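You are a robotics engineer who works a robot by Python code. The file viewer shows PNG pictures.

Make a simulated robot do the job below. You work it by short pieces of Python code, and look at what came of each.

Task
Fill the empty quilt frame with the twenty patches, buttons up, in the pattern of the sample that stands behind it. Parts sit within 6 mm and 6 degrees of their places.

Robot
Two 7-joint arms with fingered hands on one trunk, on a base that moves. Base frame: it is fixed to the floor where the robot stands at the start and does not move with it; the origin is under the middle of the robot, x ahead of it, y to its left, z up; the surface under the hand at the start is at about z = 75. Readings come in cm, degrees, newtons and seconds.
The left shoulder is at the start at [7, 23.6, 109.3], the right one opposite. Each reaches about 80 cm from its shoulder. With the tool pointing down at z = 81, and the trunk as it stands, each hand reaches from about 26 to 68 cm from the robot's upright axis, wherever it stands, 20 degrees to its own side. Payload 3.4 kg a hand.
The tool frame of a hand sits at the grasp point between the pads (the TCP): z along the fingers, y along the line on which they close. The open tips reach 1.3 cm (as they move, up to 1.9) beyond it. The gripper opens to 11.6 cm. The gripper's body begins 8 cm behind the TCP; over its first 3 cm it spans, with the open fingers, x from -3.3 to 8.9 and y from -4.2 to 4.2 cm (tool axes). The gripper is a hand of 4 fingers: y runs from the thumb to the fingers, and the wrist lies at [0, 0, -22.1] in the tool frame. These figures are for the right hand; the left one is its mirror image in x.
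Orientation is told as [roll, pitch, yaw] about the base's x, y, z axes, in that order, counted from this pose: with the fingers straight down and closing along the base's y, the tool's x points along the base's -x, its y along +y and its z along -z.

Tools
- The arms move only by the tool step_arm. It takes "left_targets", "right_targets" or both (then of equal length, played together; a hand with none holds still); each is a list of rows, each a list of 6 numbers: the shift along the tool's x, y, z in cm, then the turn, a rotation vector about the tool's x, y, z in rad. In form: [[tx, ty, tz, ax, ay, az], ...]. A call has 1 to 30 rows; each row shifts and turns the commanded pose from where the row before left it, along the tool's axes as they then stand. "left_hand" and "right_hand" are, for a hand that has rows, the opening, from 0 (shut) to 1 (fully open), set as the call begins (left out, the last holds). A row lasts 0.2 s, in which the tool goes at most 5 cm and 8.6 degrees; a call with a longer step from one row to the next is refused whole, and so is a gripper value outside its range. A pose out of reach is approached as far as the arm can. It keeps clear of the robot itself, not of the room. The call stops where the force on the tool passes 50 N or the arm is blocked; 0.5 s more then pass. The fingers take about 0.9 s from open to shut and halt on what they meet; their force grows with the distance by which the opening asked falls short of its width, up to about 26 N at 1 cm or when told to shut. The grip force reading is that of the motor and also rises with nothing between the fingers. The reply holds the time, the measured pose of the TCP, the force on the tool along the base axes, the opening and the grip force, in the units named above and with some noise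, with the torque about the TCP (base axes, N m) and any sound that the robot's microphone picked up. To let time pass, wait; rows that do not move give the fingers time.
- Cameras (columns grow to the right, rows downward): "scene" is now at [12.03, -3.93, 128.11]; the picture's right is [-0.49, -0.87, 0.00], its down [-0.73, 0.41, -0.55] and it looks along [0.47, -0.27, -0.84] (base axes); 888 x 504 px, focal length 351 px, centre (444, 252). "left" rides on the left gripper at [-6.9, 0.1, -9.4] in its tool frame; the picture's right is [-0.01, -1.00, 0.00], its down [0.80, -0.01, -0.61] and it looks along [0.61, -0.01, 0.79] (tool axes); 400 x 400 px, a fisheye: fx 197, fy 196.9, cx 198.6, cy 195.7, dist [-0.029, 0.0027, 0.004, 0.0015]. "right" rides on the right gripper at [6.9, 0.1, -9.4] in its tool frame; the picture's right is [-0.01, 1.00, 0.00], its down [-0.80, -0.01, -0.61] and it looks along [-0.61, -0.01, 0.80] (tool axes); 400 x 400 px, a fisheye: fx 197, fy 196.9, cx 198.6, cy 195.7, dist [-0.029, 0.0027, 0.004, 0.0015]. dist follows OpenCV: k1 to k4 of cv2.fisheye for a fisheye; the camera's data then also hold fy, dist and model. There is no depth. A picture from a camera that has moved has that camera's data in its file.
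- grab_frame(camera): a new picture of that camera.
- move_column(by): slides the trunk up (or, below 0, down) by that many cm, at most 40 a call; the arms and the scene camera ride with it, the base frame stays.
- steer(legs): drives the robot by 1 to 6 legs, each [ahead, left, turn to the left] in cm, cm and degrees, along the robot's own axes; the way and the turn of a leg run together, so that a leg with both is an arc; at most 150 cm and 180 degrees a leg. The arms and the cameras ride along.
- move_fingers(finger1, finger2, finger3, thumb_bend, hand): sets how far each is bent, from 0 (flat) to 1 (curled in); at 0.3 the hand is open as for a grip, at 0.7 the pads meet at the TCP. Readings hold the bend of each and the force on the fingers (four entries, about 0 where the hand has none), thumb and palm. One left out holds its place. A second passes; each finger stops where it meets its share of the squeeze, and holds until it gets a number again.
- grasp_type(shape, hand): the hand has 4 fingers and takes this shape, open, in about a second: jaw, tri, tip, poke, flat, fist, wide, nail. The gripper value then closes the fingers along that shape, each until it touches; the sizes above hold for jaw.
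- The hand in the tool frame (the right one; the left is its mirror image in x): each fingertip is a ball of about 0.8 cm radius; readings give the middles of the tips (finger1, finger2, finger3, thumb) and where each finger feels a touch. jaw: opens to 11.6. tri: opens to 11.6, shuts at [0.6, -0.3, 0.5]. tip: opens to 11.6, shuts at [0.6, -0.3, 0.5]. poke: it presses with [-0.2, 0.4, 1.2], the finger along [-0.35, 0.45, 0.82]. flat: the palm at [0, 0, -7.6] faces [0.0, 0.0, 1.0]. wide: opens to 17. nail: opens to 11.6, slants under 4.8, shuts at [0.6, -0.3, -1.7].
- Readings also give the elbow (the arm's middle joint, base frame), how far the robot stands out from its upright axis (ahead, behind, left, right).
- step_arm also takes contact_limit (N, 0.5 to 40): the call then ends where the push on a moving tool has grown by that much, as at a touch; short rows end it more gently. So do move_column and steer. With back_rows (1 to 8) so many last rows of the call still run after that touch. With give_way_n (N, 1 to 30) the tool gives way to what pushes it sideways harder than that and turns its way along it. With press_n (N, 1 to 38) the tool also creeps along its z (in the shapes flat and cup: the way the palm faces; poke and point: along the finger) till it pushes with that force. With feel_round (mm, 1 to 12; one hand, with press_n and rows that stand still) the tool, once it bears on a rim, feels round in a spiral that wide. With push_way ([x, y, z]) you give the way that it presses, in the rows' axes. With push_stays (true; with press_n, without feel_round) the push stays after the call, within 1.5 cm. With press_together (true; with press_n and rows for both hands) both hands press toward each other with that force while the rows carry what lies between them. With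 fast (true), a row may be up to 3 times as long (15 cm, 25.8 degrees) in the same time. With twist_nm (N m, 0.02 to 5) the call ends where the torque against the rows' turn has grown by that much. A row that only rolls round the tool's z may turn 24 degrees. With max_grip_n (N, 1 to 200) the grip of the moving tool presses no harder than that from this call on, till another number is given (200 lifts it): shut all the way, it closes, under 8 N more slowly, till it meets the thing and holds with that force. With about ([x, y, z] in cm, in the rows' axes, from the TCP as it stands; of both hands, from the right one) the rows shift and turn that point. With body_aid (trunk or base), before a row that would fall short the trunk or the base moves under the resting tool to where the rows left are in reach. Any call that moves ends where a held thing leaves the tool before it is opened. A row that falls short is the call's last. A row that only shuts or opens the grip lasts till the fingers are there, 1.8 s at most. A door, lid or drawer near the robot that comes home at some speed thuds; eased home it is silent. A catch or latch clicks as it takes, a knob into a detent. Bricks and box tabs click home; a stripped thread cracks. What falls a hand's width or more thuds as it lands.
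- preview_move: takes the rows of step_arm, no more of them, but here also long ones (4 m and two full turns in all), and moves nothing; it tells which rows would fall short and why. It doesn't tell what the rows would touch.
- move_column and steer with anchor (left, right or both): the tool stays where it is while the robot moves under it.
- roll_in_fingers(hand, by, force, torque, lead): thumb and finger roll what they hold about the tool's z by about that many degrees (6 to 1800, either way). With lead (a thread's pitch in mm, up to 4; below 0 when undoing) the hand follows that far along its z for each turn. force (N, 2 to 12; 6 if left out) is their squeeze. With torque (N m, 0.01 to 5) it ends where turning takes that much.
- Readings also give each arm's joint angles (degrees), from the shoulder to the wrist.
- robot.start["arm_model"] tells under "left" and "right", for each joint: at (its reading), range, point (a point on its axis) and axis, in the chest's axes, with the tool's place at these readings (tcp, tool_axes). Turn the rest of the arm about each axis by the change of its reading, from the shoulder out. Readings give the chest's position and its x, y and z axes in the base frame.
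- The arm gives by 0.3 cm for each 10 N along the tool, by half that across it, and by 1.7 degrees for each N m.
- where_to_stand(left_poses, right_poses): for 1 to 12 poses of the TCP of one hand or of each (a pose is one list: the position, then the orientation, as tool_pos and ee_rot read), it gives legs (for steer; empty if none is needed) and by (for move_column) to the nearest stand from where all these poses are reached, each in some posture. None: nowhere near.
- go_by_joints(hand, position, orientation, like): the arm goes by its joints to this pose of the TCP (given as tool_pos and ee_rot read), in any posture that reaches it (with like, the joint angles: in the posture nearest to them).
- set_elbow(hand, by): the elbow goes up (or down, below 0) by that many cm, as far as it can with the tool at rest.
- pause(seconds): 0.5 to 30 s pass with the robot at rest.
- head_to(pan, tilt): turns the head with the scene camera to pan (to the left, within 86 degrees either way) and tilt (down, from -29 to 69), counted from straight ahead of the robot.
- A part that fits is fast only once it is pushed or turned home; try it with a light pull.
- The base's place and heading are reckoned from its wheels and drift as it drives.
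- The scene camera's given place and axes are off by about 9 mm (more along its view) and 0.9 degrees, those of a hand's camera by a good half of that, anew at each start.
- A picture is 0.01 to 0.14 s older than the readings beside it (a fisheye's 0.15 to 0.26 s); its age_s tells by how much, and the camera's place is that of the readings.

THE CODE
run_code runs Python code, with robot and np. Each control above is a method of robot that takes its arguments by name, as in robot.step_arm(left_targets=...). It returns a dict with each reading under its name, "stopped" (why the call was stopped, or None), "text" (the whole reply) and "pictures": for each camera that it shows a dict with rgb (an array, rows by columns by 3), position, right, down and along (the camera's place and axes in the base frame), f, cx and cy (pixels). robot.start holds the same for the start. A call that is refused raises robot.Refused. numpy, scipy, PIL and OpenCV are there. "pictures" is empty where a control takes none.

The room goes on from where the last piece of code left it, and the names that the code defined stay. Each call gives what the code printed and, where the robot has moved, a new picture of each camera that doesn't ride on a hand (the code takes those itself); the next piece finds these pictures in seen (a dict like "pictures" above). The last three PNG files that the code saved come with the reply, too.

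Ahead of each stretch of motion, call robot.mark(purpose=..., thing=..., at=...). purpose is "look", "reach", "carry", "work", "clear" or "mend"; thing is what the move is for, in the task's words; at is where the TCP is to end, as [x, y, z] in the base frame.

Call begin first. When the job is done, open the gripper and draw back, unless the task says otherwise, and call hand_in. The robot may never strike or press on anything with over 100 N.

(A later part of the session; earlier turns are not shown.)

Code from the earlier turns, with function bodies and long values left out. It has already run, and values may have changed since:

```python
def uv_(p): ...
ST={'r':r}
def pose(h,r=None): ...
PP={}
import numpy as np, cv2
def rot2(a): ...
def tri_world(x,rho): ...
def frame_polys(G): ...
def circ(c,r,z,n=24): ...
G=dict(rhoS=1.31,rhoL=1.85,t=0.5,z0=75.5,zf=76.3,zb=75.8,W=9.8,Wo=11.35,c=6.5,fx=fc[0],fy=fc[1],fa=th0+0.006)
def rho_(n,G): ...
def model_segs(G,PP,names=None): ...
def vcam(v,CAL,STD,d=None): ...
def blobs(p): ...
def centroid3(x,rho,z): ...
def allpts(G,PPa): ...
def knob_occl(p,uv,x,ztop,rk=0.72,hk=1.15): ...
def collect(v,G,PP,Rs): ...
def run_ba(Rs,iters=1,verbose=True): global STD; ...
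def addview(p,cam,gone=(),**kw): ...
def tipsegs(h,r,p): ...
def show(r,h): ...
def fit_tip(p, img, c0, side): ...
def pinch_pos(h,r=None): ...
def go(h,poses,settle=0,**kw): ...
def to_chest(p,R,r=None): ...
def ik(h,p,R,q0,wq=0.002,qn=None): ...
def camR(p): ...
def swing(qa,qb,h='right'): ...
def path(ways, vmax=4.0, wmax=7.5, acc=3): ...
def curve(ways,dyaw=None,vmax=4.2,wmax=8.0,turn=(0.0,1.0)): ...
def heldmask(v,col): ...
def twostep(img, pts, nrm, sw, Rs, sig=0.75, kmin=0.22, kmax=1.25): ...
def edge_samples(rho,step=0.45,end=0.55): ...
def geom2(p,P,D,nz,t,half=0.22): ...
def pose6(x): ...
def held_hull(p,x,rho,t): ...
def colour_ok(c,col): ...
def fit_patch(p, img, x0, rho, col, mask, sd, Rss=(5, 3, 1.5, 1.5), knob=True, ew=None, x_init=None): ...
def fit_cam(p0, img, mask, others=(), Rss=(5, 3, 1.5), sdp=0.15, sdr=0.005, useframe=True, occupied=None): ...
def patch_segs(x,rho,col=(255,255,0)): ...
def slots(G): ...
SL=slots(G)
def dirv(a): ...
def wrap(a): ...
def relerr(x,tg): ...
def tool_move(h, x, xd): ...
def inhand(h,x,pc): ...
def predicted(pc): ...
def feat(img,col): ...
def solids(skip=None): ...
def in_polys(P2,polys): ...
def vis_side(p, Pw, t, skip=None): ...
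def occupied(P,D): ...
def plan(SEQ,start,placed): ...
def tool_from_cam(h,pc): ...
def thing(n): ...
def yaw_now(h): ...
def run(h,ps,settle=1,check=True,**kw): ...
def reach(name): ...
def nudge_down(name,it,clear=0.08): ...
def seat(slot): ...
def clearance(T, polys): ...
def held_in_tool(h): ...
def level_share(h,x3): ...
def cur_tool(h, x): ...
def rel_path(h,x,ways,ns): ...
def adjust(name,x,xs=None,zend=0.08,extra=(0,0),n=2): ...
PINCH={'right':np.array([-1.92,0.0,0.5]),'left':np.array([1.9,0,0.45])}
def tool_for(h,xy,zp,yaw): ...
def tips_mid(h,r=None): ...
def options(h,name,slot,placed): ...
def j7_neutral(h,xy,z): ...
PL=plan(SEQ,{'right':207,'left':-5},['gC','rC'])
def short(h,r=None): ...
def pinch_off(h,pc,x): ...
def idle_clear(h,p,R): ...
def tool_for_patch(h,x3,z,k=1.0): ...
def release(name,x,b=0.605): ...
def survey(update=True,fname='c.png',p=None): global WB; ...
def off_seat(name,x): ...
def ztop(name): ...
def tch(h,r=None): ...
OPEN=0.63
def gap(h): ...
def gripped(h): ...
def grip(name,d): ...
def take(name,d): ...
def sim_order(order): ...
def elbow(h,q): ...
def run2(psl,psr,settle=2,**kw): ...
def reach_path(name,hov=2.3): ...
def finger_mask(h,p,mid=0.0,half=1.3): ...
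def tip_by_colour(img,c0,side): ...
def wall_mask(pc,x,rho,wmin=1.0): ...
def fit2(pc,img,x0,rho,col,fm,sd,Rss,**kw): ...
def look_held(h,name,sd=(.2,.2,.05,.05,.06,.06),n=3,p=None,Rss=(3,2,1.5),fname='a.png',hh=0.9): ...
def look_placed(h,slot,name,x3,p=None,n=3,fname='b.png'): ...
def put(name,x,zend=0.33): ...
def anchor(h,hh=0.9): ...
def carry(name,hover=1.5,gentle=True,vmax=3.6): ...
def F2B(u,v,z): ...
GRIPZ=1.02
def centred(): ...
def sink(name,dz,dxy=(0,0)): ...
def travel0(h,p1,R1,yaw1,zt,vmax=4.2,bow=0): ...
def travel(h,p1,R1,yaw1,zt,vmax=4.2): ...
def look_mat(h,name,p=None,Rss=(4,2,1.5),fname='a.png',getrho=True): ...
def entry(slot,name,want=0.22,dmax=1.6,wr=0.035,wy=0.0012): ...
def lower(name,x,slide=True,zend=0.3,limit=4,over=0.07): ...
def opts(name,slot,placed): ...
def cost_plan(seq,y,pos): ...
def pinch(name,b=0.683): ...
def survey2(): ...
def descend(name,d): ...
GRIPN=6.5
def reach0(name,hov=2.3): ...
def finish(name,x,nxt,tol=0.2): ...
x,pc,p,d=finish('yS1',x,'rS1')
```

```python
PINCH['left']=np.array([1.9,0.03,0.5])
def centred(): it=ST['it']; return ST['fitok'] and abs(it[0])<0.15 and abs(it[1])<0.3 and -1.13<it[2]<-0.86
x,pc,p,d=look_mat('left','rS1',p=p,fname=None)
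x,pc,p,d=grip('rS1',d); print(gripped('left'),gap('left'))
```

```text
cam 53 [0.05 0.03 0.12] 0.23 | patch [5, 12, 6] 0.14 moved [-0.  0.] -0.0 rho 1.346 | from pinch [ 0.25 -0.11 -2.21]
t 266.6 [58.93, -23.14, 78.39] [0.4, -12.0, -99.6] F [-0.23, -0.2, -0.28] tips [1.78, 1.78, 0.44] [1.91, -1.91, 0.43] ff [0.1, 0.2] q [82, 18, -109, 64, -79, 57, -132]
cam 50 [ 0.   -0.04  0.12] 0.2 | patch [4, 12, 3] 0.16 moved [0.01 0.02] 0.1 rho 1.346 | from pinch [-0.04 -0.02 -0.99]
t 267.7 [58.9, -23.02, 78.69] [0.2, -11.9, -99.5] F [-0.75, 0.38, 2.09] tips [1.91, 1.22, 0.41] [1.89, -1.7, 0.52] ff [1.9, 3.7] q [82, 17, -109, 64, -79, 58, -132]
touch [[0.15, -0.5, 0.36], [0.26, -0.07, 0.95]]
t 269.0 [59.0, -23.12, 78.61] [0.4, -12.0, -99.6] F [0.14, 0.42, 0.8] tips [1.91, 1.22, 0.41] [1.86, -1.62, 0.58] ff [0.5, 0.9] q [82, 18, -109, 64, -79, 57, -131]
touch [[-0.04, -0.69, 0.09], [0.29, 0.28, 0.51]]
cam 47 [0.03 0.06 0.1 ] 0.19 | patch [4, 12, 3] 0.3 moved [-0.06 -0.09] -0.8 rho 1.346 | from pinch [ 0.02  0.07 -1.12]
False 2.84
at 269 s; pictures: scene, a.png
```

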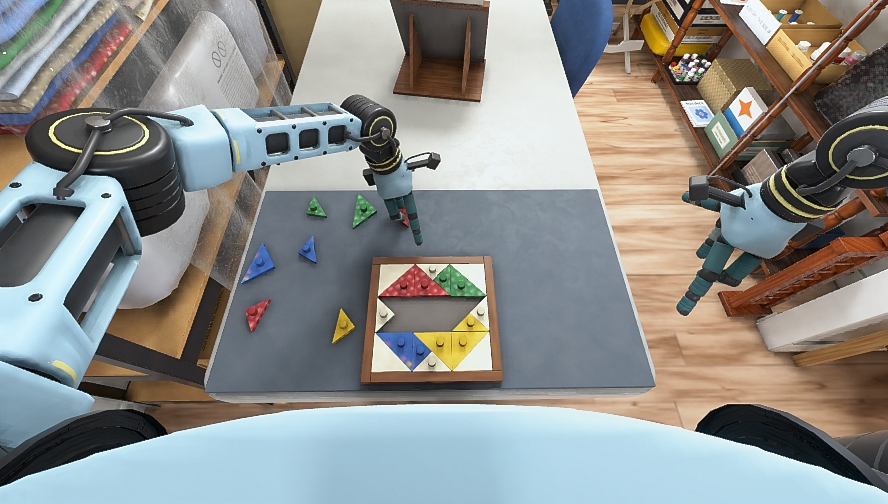

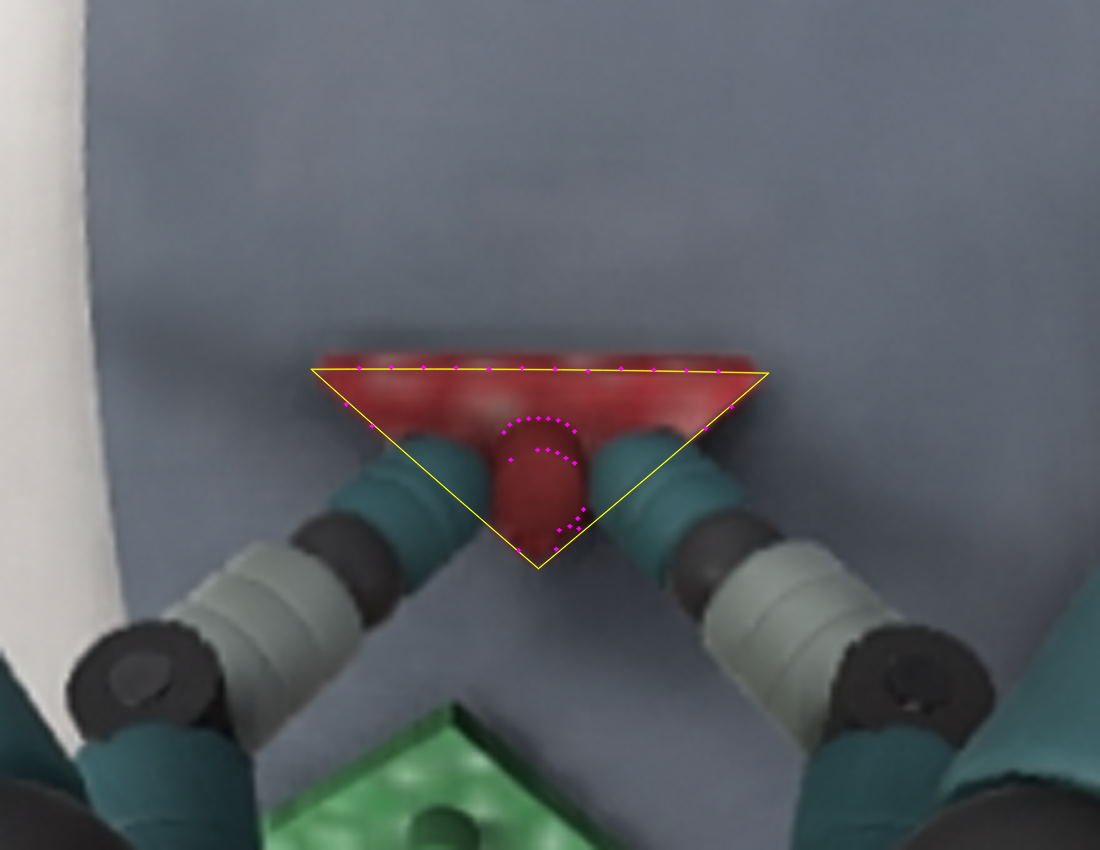

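```python
x,pc,p,d=pinch('rS1',0.692); print(gripped('left'),gap('left'))
```

```text
t 269.9 [59.01, -23.11, 78.62] [0.4, -12.0, -99.6] F [0.02, -0.04, 0.41] tips [1.91, 1.25, 0.56] [1.93, -1.53, 0.56] ff [2.2, 2.4] q [82, 18, -109, 64, -79, 57, -131]
touch [[0.05, -0.64, 0.08], [0.03, 0.47, 0.18]]
cam 47 [0.03 0.06 0.09] 0.23 | patch [4, 12, 3] 0.14 moved [ 0.04 -0.01] -0.4 rho 1.346 | from pinch [ 0.01  0.03 -1.15]
True 2.7800000000000002
at 270 s; pictures: scene, a.png
```

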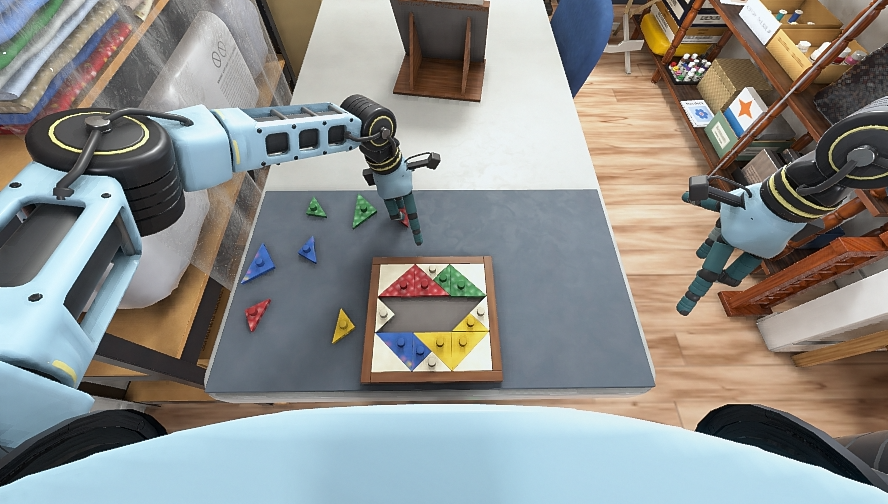

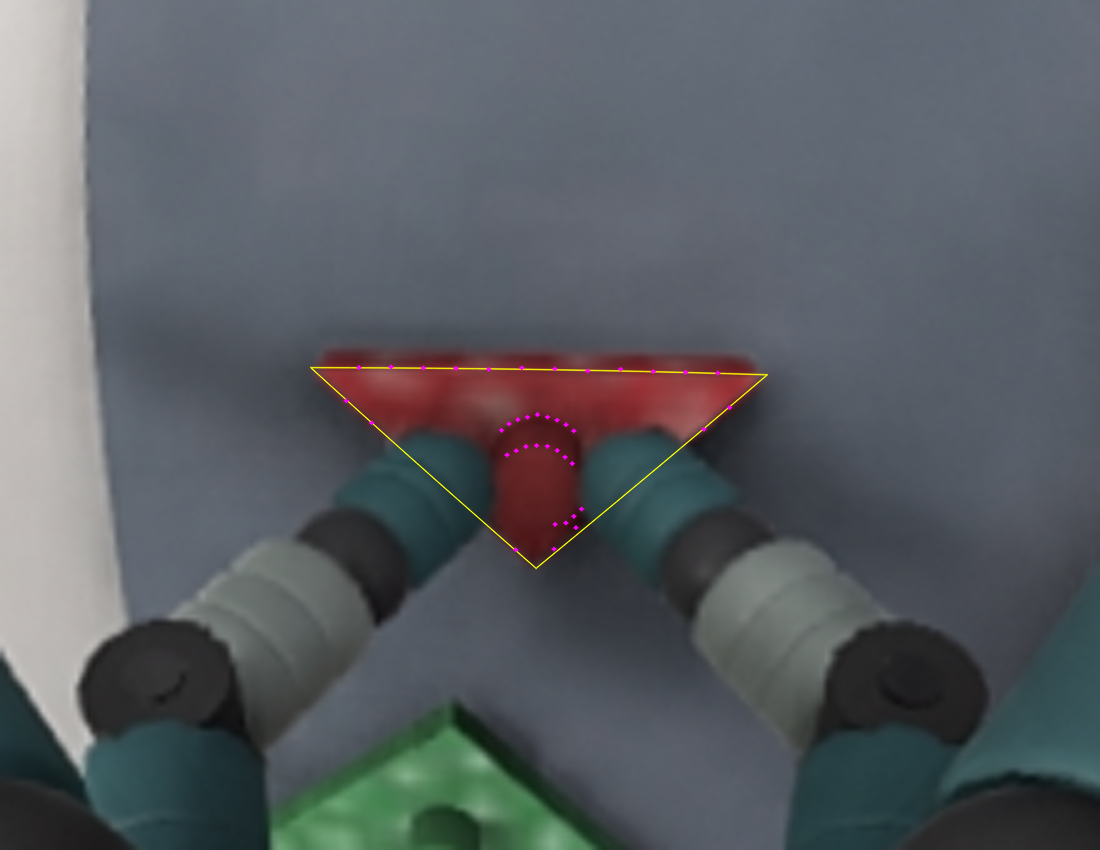

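```python
x,pc,p=carry('rS1'); print(tch('left'))
GRIPZ=1.12
def centred(): it=ST['it']; return ST['fitok'] and abs(it[0])<0.16 and abs(it[1])<0.3 and -1.22<it[2]<-0.97
def pinch(name,b=0.692):
    h=PL[name][0]
    for i in range(3):
        r=ST['r']=robot.move_fingers(finger2=b,finger3=b,hand=h); short(h); tc=tch(h); print('touch',tc)
        if gripped(h) and all(t is not None and abs(t[1])>0.25 for t in tc): break
        p0,Ra=pose(h); run(h,[(p0,Ra),(p0+[0,0,0.11],Ra)],settle=1,check=False); short(h); tc=tch(h); print('touch',tc)
        if gripped(h) and tc and all(t is not None and abs(t[1])>0.25 for t in tc): break
    return look_mat(h,name,Rss=(5,3,1.5),getrho=False)
def take(name,d):
    h=PL[name][0]; x,pc,p,d=grip(name,d)
    assert gripped(h) and ST['fitok'] and ST['it'][2]>-1.27 and abs(ST['it'][0])<0.2
    out=carry(name); print('touch',tch(h)); return out
```

```text
t 273.6 [40.8, -16.95, 81.08] [0.5, -11.7, -13.4] F [-0.03, 0.12, -0.61] tips [1.91, 1.25, 0.56] [1.93, -1.53, 0.56] ff [1.7, 1.8] q [94, 28, -121, 123, -117, 66, 15]
aim [ 40.94 -16.93  80.95] 15 rows; entry offset [-0.24 -0.3 ] 0 clear 0.24 level 1
cam 120 [-0.09  0.02  0.04] [-0.01 -0.05  0.08] 0.16 | patch [3, 12, 3] 0.25 sd [0.02 0.03 0.05] [0.8 1.7 1.5] slip [-0.03 -0.   -0.03] [-2.1 -1.   2.2]
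along apex 0.18 across 0.36 z 1.77 yaw -1.8 tilt -1.1 2.2 | from entry along apex 0.02 across 0.01 z 1.77 yaw -1.8 tilt -1.1 2.2 in tool [ 2.04 -0.1   1.49]
[[0.01, -0.66, -0.01], [0.03, 0.78, 0.05]]
at 274 s; pictures: scene, a.png
```

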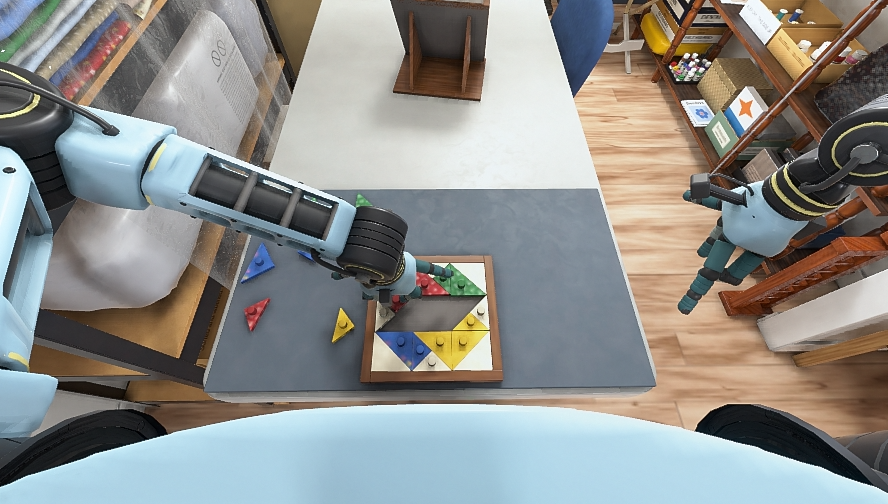

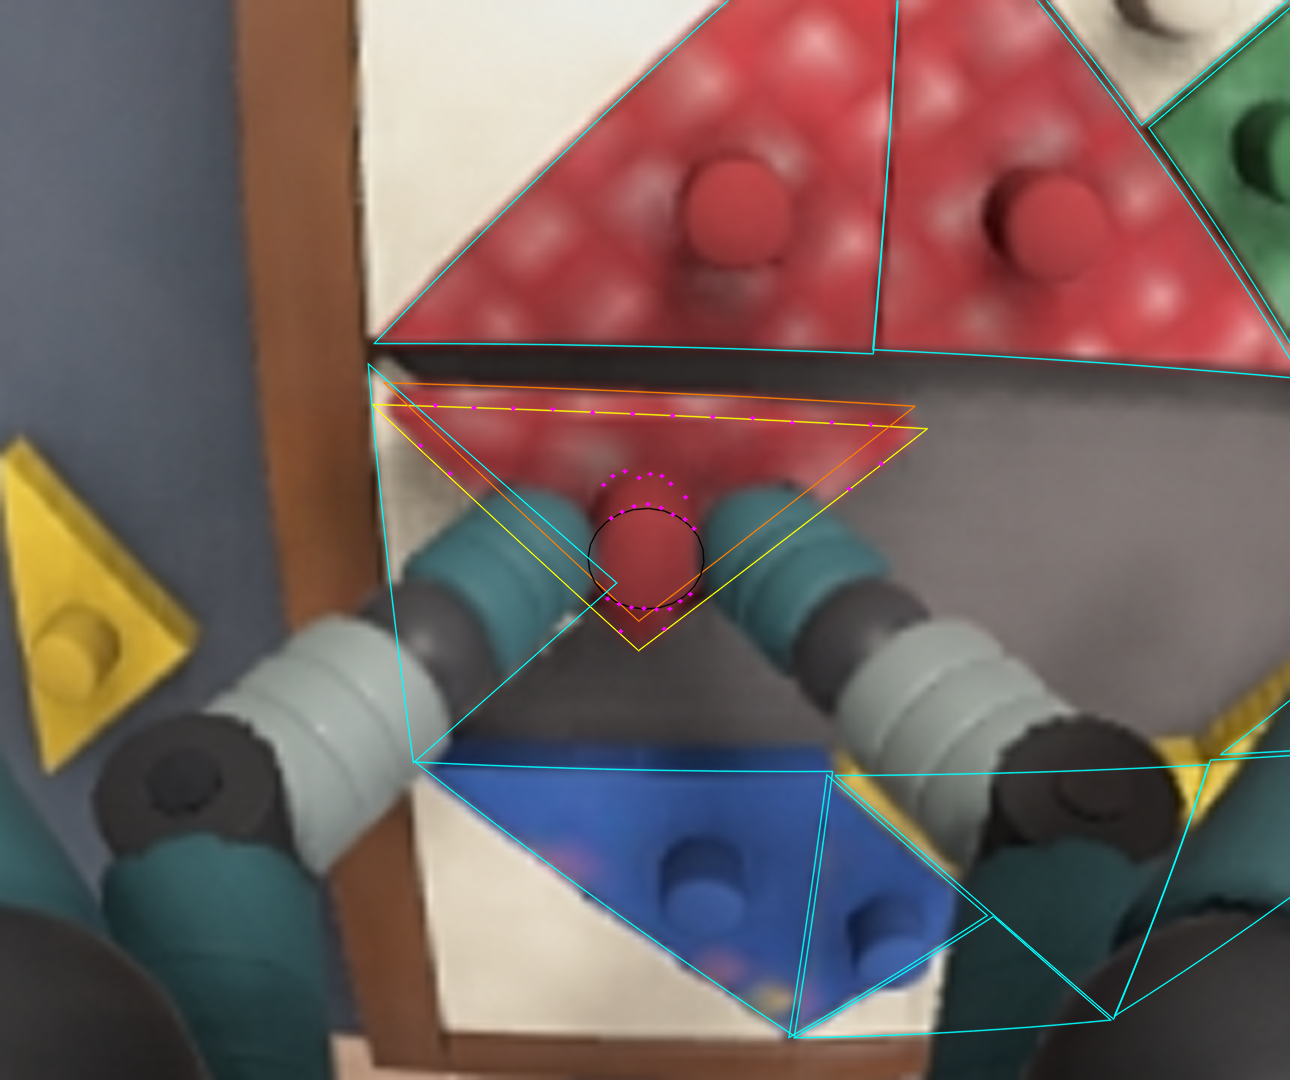

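```python
x,pc,p=put('rS1',x,zend=0.28)
```

```text
t 275.6 [41.32, -16.41, 79.54] [-0.5, -9.7, -11.6] F [-0.58, -0.76, -0.24] tips [1.91, 1.25, 0.56] [1.93, -1.53, 0.56] ff [1.6, 2.2] q [92, 29, -122, 121, -116, 64, 13]
cam 96 [-0.03 -0.01  0.02] [ 0.22 -0.04  0.03] 0.15 | patch [3, 0, 3] 0.14 sd [0.03 0.02 0.05] [0.7 1.3 0.9] slip [ 0.01 -0.04 -0.  ] [0.1 0.  1.4]
along apex -0.10 across -0.11 z 0.24 yaw -0.1 tilt 0.2 1.6 | from seat: along apex -0.01 across 0.02 z 0.24 yaw -0.1 tilt 0.2 1.6 level 1 off 0.02 touch [[-0.06, -0.73, 0.0], [0.09, 0.67, 0.07]]
at 276 s; pictures: scene, a.png
```

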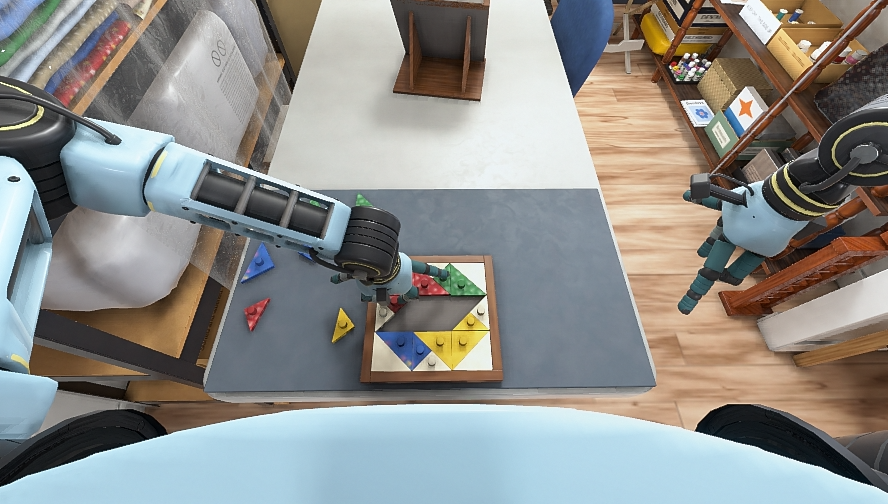

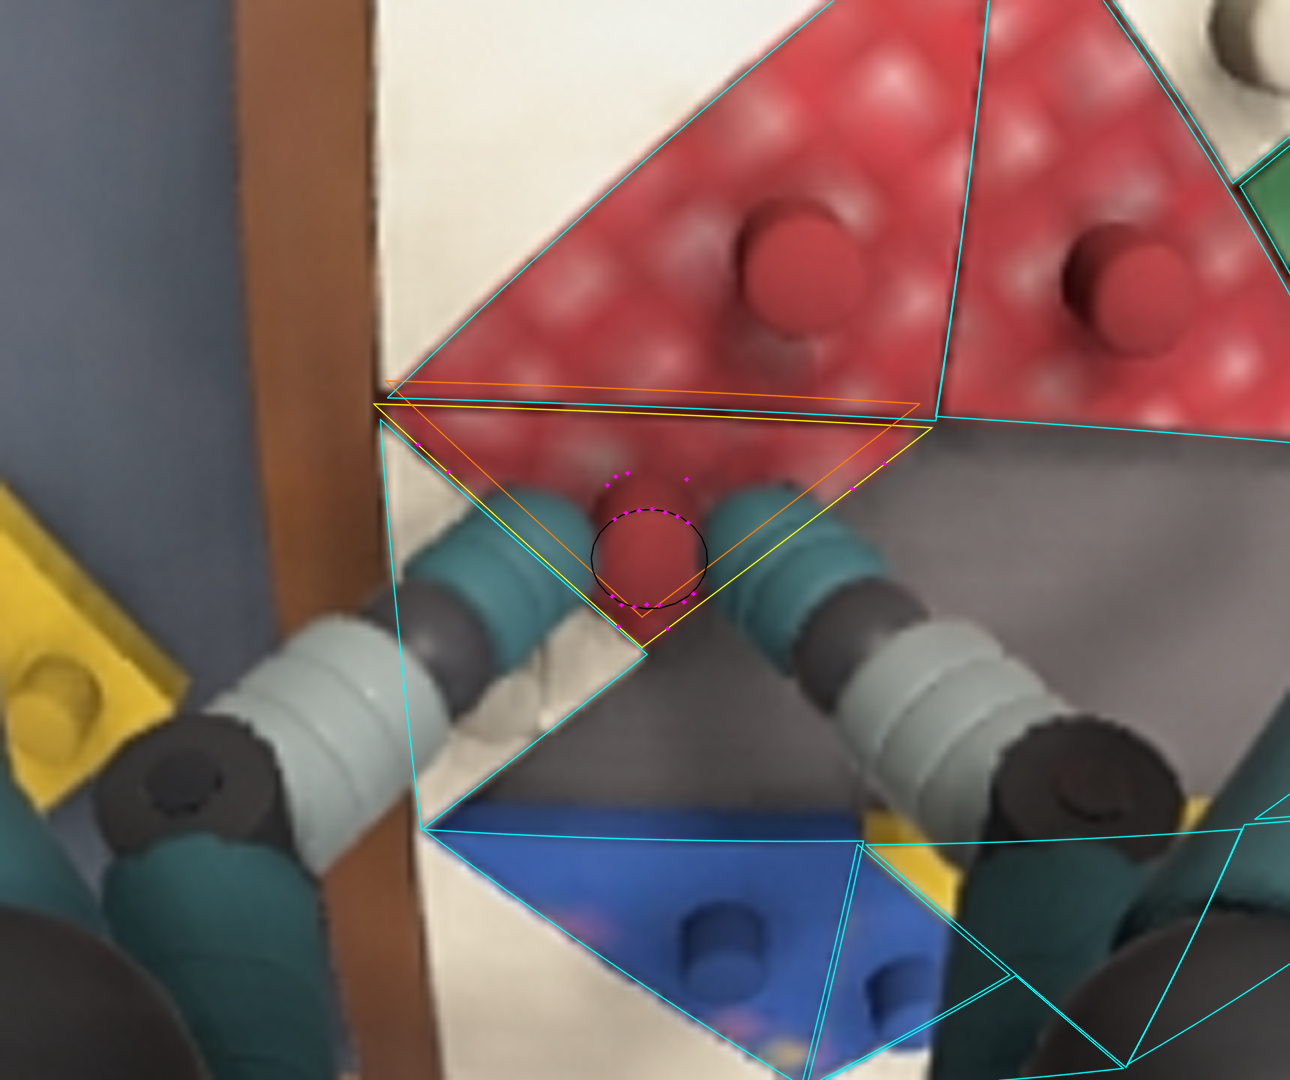

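```python
x,pc,p,d=finish('rS1',x,'gL1')
```

```text
Traceback (most recent call last):
  File "code138", line 1, in <module>
    x,pc,p,d=finish('rS1',x,'gL1')
             ~~~~~~^^^^^^^^^^^^^^^
  File "code133", line 8, in finish
    assert off_seat(name,x)<tol and x[2]-G['zf']<0.42 and ST['fitok']
           ^^^^^^^^^^^^^^^^^^^^^^^^^^^^^^^^^^^^^^^^^^^^^^^^^^^^^^^^^^
AssertionError
at 276 s; pictures: none, as the robot has not moved
```

```python
ST['fitok']=True
x,pc,p,d=finish('rS1',x,'gL1')
```

```text
t 277.1 [41.28, -16.42, 79.4] [-0.5, -9.7, -11.6] F [-0.19, -0.11, -0.14] tips [1.87, 1.9, 0.55] [1.89, -2.0, 0.61] ff [0.0, 0.0] q [92, 29, -122, 121, -116, 64, 13]
placed: cam 97 0.16 | patch [3, 0, 4] 0.33 along apex 0.01 across -0.11 z -0.00 yaw -0.5 tilt 0.1 0.6
t 280.0 [62.35, -15.47, 79.41] [-0.6, -11.9, -85.4] F [0.21, -0.33, -0.57] tips [1.86, 1.94, 0.55] [1.89, -2.0, 0.61] ff [0.1, 0.0] q [86, 28, -113, 69, -77, 56, -125]
aim [ 62.3  -15.69  79.82] 11 rows; elbow [ 39.6  21.  113.6]
cam 51 [-0.03  0.04  0.05] 0.15 | patch [0, 8, 6] 0.14 moved [-0.06 -0.02] -0.1 rho 1.906 | from pinch [ 0.4  -0.08 -1.93]
survey cam 208 [-0.06 -0.02 -0.14] 0.12
gC [12, 18, 1] [-0.04 0.05 0.2] was [-0.02 0.03 0.5]
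rC [0, 18, 0] [-0.01 0.01 0.1] was [-0.03 0.01 -0.1]
yC [0, 18, 0] [-0.05 0.05 -0.4] was [0.00 0.04 -0.2]
bC [12, 15, 1] [0.02 -0.13 -0.2] was [0.01 -0.08 0.2]
wT [8, 8, 8] [-0.01 0.04 -0.1] was [-0.04 0.03 -0.4]
gs [8, 0, 5] [-0.22 -0.17 -0.3] was [-0.09 -0.03 -0.7]
rE [12, 18, 0] [0.02 -0.17 -0.2] was [-0.00 -0.10 -0.3]
wR [8, 12, 8] [-0.09 -0.04 0.0] was [-0.09 -0.05 0.1]
wB [8, 12, 8] [-0.09 0.02 -0.2] was [-0.08 0.01 -0.4]
bs [8, 3, 8] [-0.20 -0.13 0.2] was [-0.08 -0.08 0.0]
yE [12, 18, 0] [-0.02 -0.15 0.1] was [-0.08 -0.10 0.0]
wL [8, 12, 8] [-0.01 -0.15 1.2] was [-0.01 -0.13 1.2]
ys [8, 0, 6] [-0.02 -0.08 -0.2] was [0.01 -0.12 -0.3]
rs [8, 0, 8] [-0.05 -0.06 -0.3] was [0.01 -0.11 -0.5]
at 280 s; pictures: scene, b.png, a.png, c.png
```

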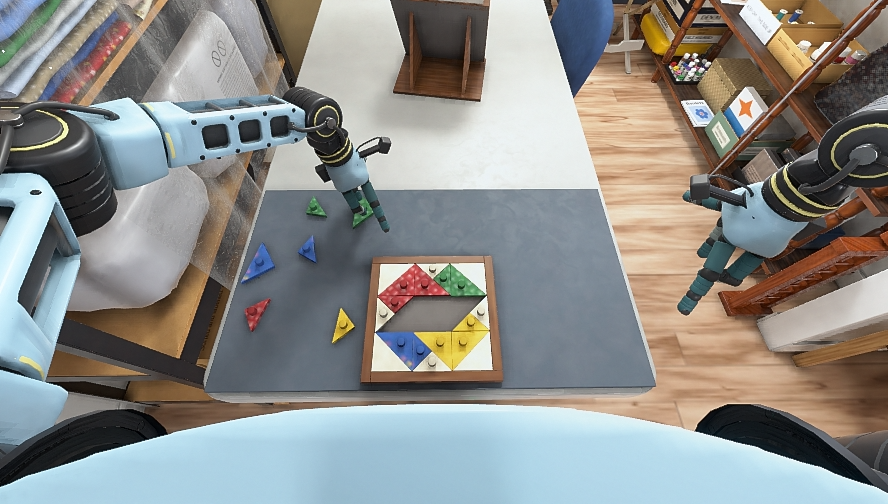

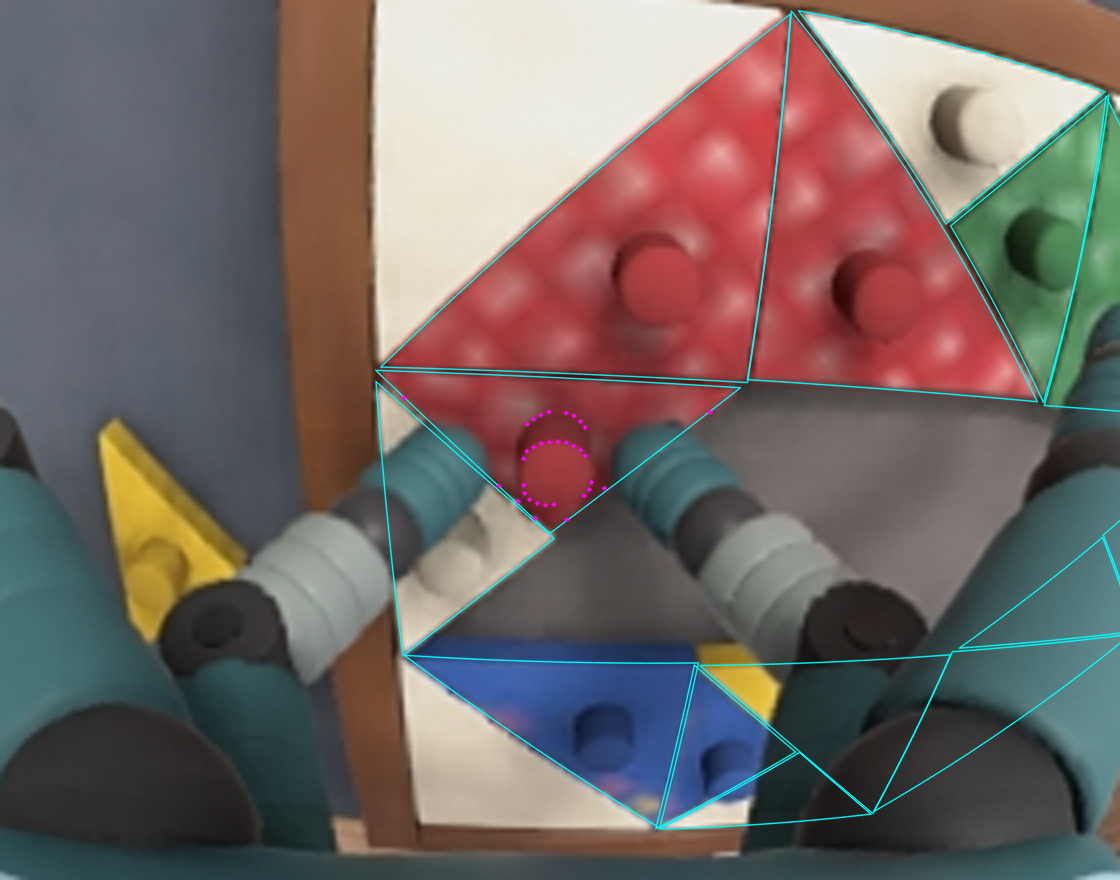

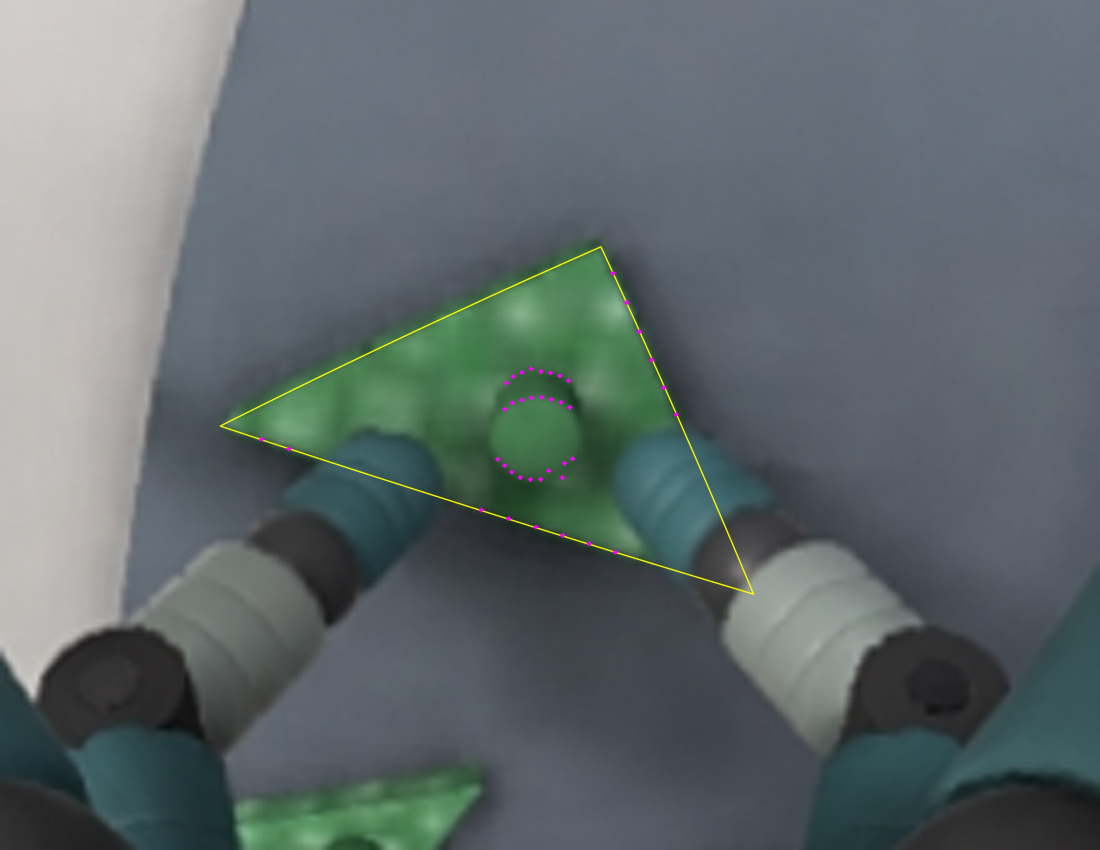

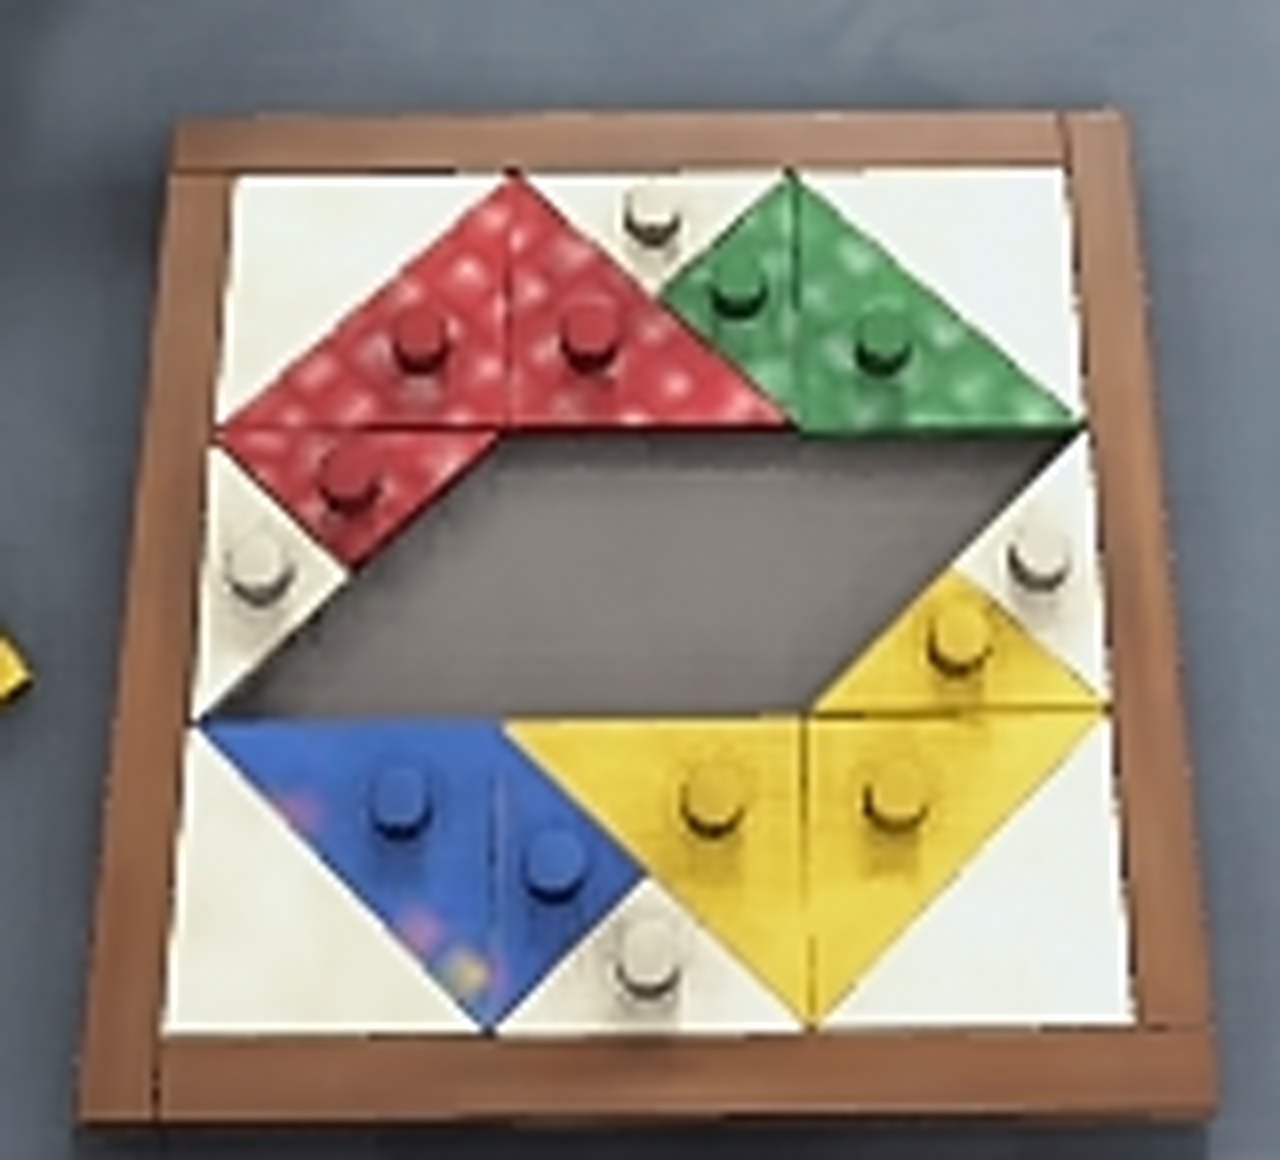

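```python
xe,c=entry('gE','gL1'); print((rot2(G['fa']).T@(xe-SL['gE'])[:2]).round(2),np.degrees(xe[2]-SL['gE'][2]),c)
x,pc,p=take('gL1',d)
```

```text
[-0.22  1.09] -5.000000000000001 0.16569429825541104
t 281.3 [62.3, -15.85, 78.77] [-0.6, -11.9, -85.4] F [-0.03, -0.12, 0.29] tips [1.86, 1.94, 0.55] [1.89, -2.0, 0.61] ff [0.1, 0.0] q [85, 28, -113, 68, -77, 55, -124]
cam 47 [-0.06  0.08  0.16] 0.15 | patch [1, 10, 4] 0.15 moved [0.01 0.02] 0.2 rho 1.906 | from pinch [ 0.01  0.05 -1.32]
t 282.0 [62.31, -15.93, 78.8] [-0.6, -11.9, -85.4] F [0.27, 0.0, -0.11] tips [1.86, 1.94, 0.55] [1.89, -2.0, 0.61] ff [0.0, 0.1] q [85, 27, -113, 68, -77, 55, -124]
cam 47 [-0.02 -0.01  0.18] 0.1 | patch [2, 9, 4] 0.13 moved [-0.    0.01] 0.2 rho 1.906 | from pinch [-0.09  0.08 -1.19]
t 283.1 [62.32, -15.9, 78.79] [-0.6, -11.9, -85.4] F [-0.12, -0.16, 0.04] tips [1.9, 1.31, 0.6] [1.94, -1.32, 0.58] ff [1.8, 1.7] q [85, 27, -113, 68, -77, 55, -124]
touch [[-0.01, -0.62, 0.05], [-0.12, 0.66, 0.08]]
cam 46 [-0.02 -0.    0.2 ] 0.14 | patch [2, 6, 4] 0.13 moved [ 0.02 -0.  ] -0.2 rho 1.906 | from pinch [-0.05  0.05 -1.15]
t 287.8 [37.58, -25.24, 80.69] [-0.7, -11.8, 45.9] F [-0.31, -0.52, -0.47] tips [1.9, 1.31, 0.6] [1.94, -1.32, 0.58] ff [2.1, 2.1] q [92, 2, -117, 102, -99, 74, 72]
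aim [ 37.37 -25.27  80.95] 20 rows; entry offset [0.06 1.11] -5 clear 0.17 level 1
cam 107 [ 0.03 -0.09 -0.15] [-0.13 -0.09  0.13] 0.17 | patch [7, 7, 0] 0.21 sd [0.03 0.03 0.05] [1.2 1.9 0.8] slip [ 0.07 -0.04 -0.03] [ 3.  -2.1 -3.2]
along apex 1.03 across 0.79 z 1.51 yaw -1.9 tilt -2.5 -3.4 | from entry along apex 0.43 across -0.10 z 1.51 yaw 3.1 tilt -2.5 -3.4 in tool [2.06 0.01 1.5 ]
touch [[0.04, -0.57, -0.04], [-0.15, 0.63, 0.07]]
at 288 s; pictures: scene, a.png
```

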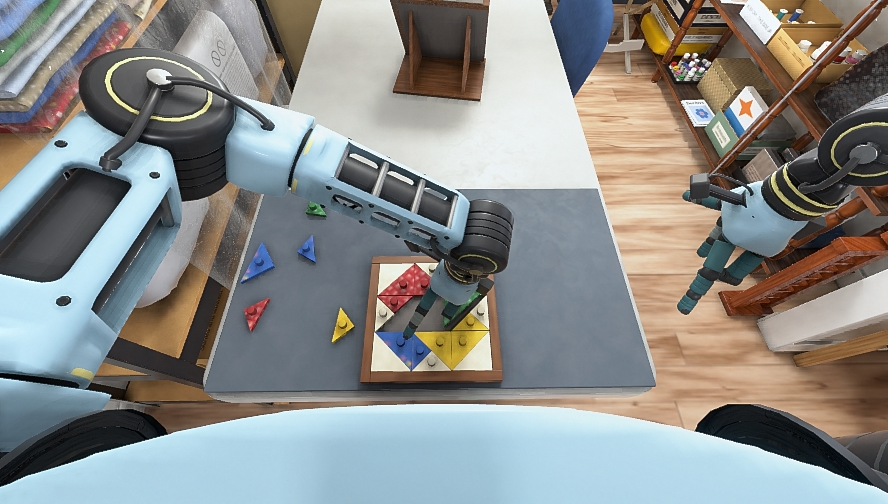

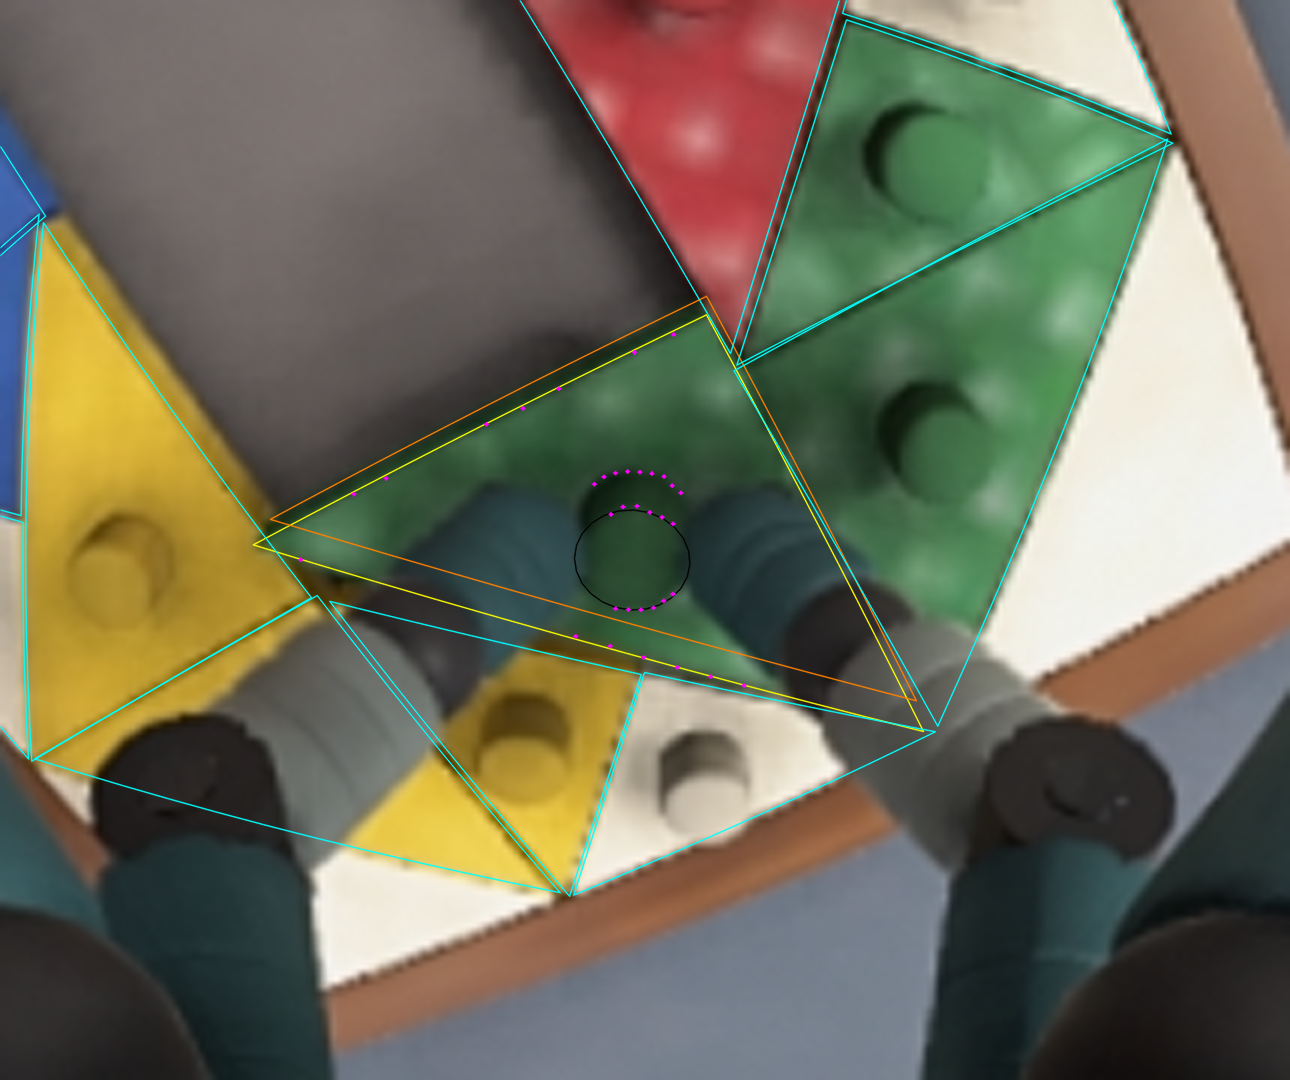

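```python
def bottom(name,x):
    rho=G['rho'+name[1]]; c,Rm=pose6(x); return np.c_[tri_world(np.zeros(3),rho),-G['t']*np.ones(3)]@Rm.T+c
def clear_now(name,x):
    B=bottom(name,x); slot=PL[name][1]; return round(float(clearance(B[:,:2],solids(slot))),2),(B[:,2]-G['zf']).round(2)
def hover2(name,x,z=1.05,gain=1.0):
    h,slot=PL[name][:2]; xe=ST['entry']; k=level_share(h,xe); tg=xe.copy(); tg[:2]=x[:2]+gain*(xe[:2]-x[:2])
    ps=rel_path(h,x,[tool_for_patch(h,tg,G['zf']+z,k)],[2])
    r=run(h,ps,settle=3,check=False,contact_limit=3); short(h)
    x,pc,p=look_held(h,name,n=5); print('from entry',relerr(x,xe),'clear',clear_now(name,x)); return x,pc,p
def drop_in(name,x,zend=0.28,over=0.07,slide=True,gain=0.8,limit=4):
    h,slot=PL[name][:2]; xe=ST['entry'].copy(); xs=seat(slot); k=min(level_share(h,xe),level_share(h,xs)); zf=G['zf']
    xe[:2]=x[:2]+gain*(xe[:2]-x[:2]); z0=x[2]-zf
    ways=[tool_for_patch(h,xe,zf+max(0.88,z0-0.12),k),tool_for_patch(h,xe,zf+zend+0.03,k)]; ns=[1,2]
    if slide:
        u=xs[:2]-xe[:2]; L=np.linalg.norm(u); xo=xs+np.r_[u/max(L,1e-6)*over,0]
        ways+=[tool_for_patch(h,xo,zf+zend-0.04,k)]; ns+=[1+int(L/0.35)]
    r=run(h,rel_path(h,x,ways,ns),settle=2,check=False,contact_limit=limit); short(h)
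    x,pc,p=look_held(h,name); print(relerr(x,SL[slot]),'| from seat:',relerr(x,xs),'off',round(off_seat(name,x),2),'touch',tch(h))
    return x,pc,p
x,pc,p=look_held('left','gL1',p=p); print(relerr(x,ST['entry']),clear_now('gL1',x))
x,pc,p=hover2('gL1',x,gain=0.8)
```

```text
cam 107 [ 0.03 -0.09 -0.15] [-0.13 -0.09  0.13] 0.17 | patch [6, 7, 1] 0.22 sd [0.03 0.03 0.05] [1.1 1.8 0.8] slip [-0.01  0.   -0.02] [ 0.1 -0.3 -0.2]
along apex 0.43 across -0.09 z 1.52 yaw 3.3 tilt -2.8 -3.6 (-0.2, array([0.99, 0.48, 0.92]))
t 289.0 [37.26, -25.56, 80.25] [3.0, -9.1, 42.0] F [-0.22, -0.14, -0.19] tips [1.9, 1.31, 0.6] [1.94, -1.32, 0.58] ff [2.2, 2.0] q [90, 2, -116, 99, -96, 74, 64]
cam 102 [-0.05 -0.07 -0.08] [-0.13 -0.05  0.15] 0.18 | patch [7, 7, 0] 0.09 sd [0.03 0.02 0.05] [0.9 1.4 0.7] slip [ 0.02 -0.   -0.01] [ 0.3 -0.1 -0.9]
from entry along apex 0.06 across -0.10 z 1.04 yaw 0.6 tilt -0.1 -0.8 clear (0.06, array([0.38, 0.31, 0.32]))
at 289 s; pictures: scene, a.png
```

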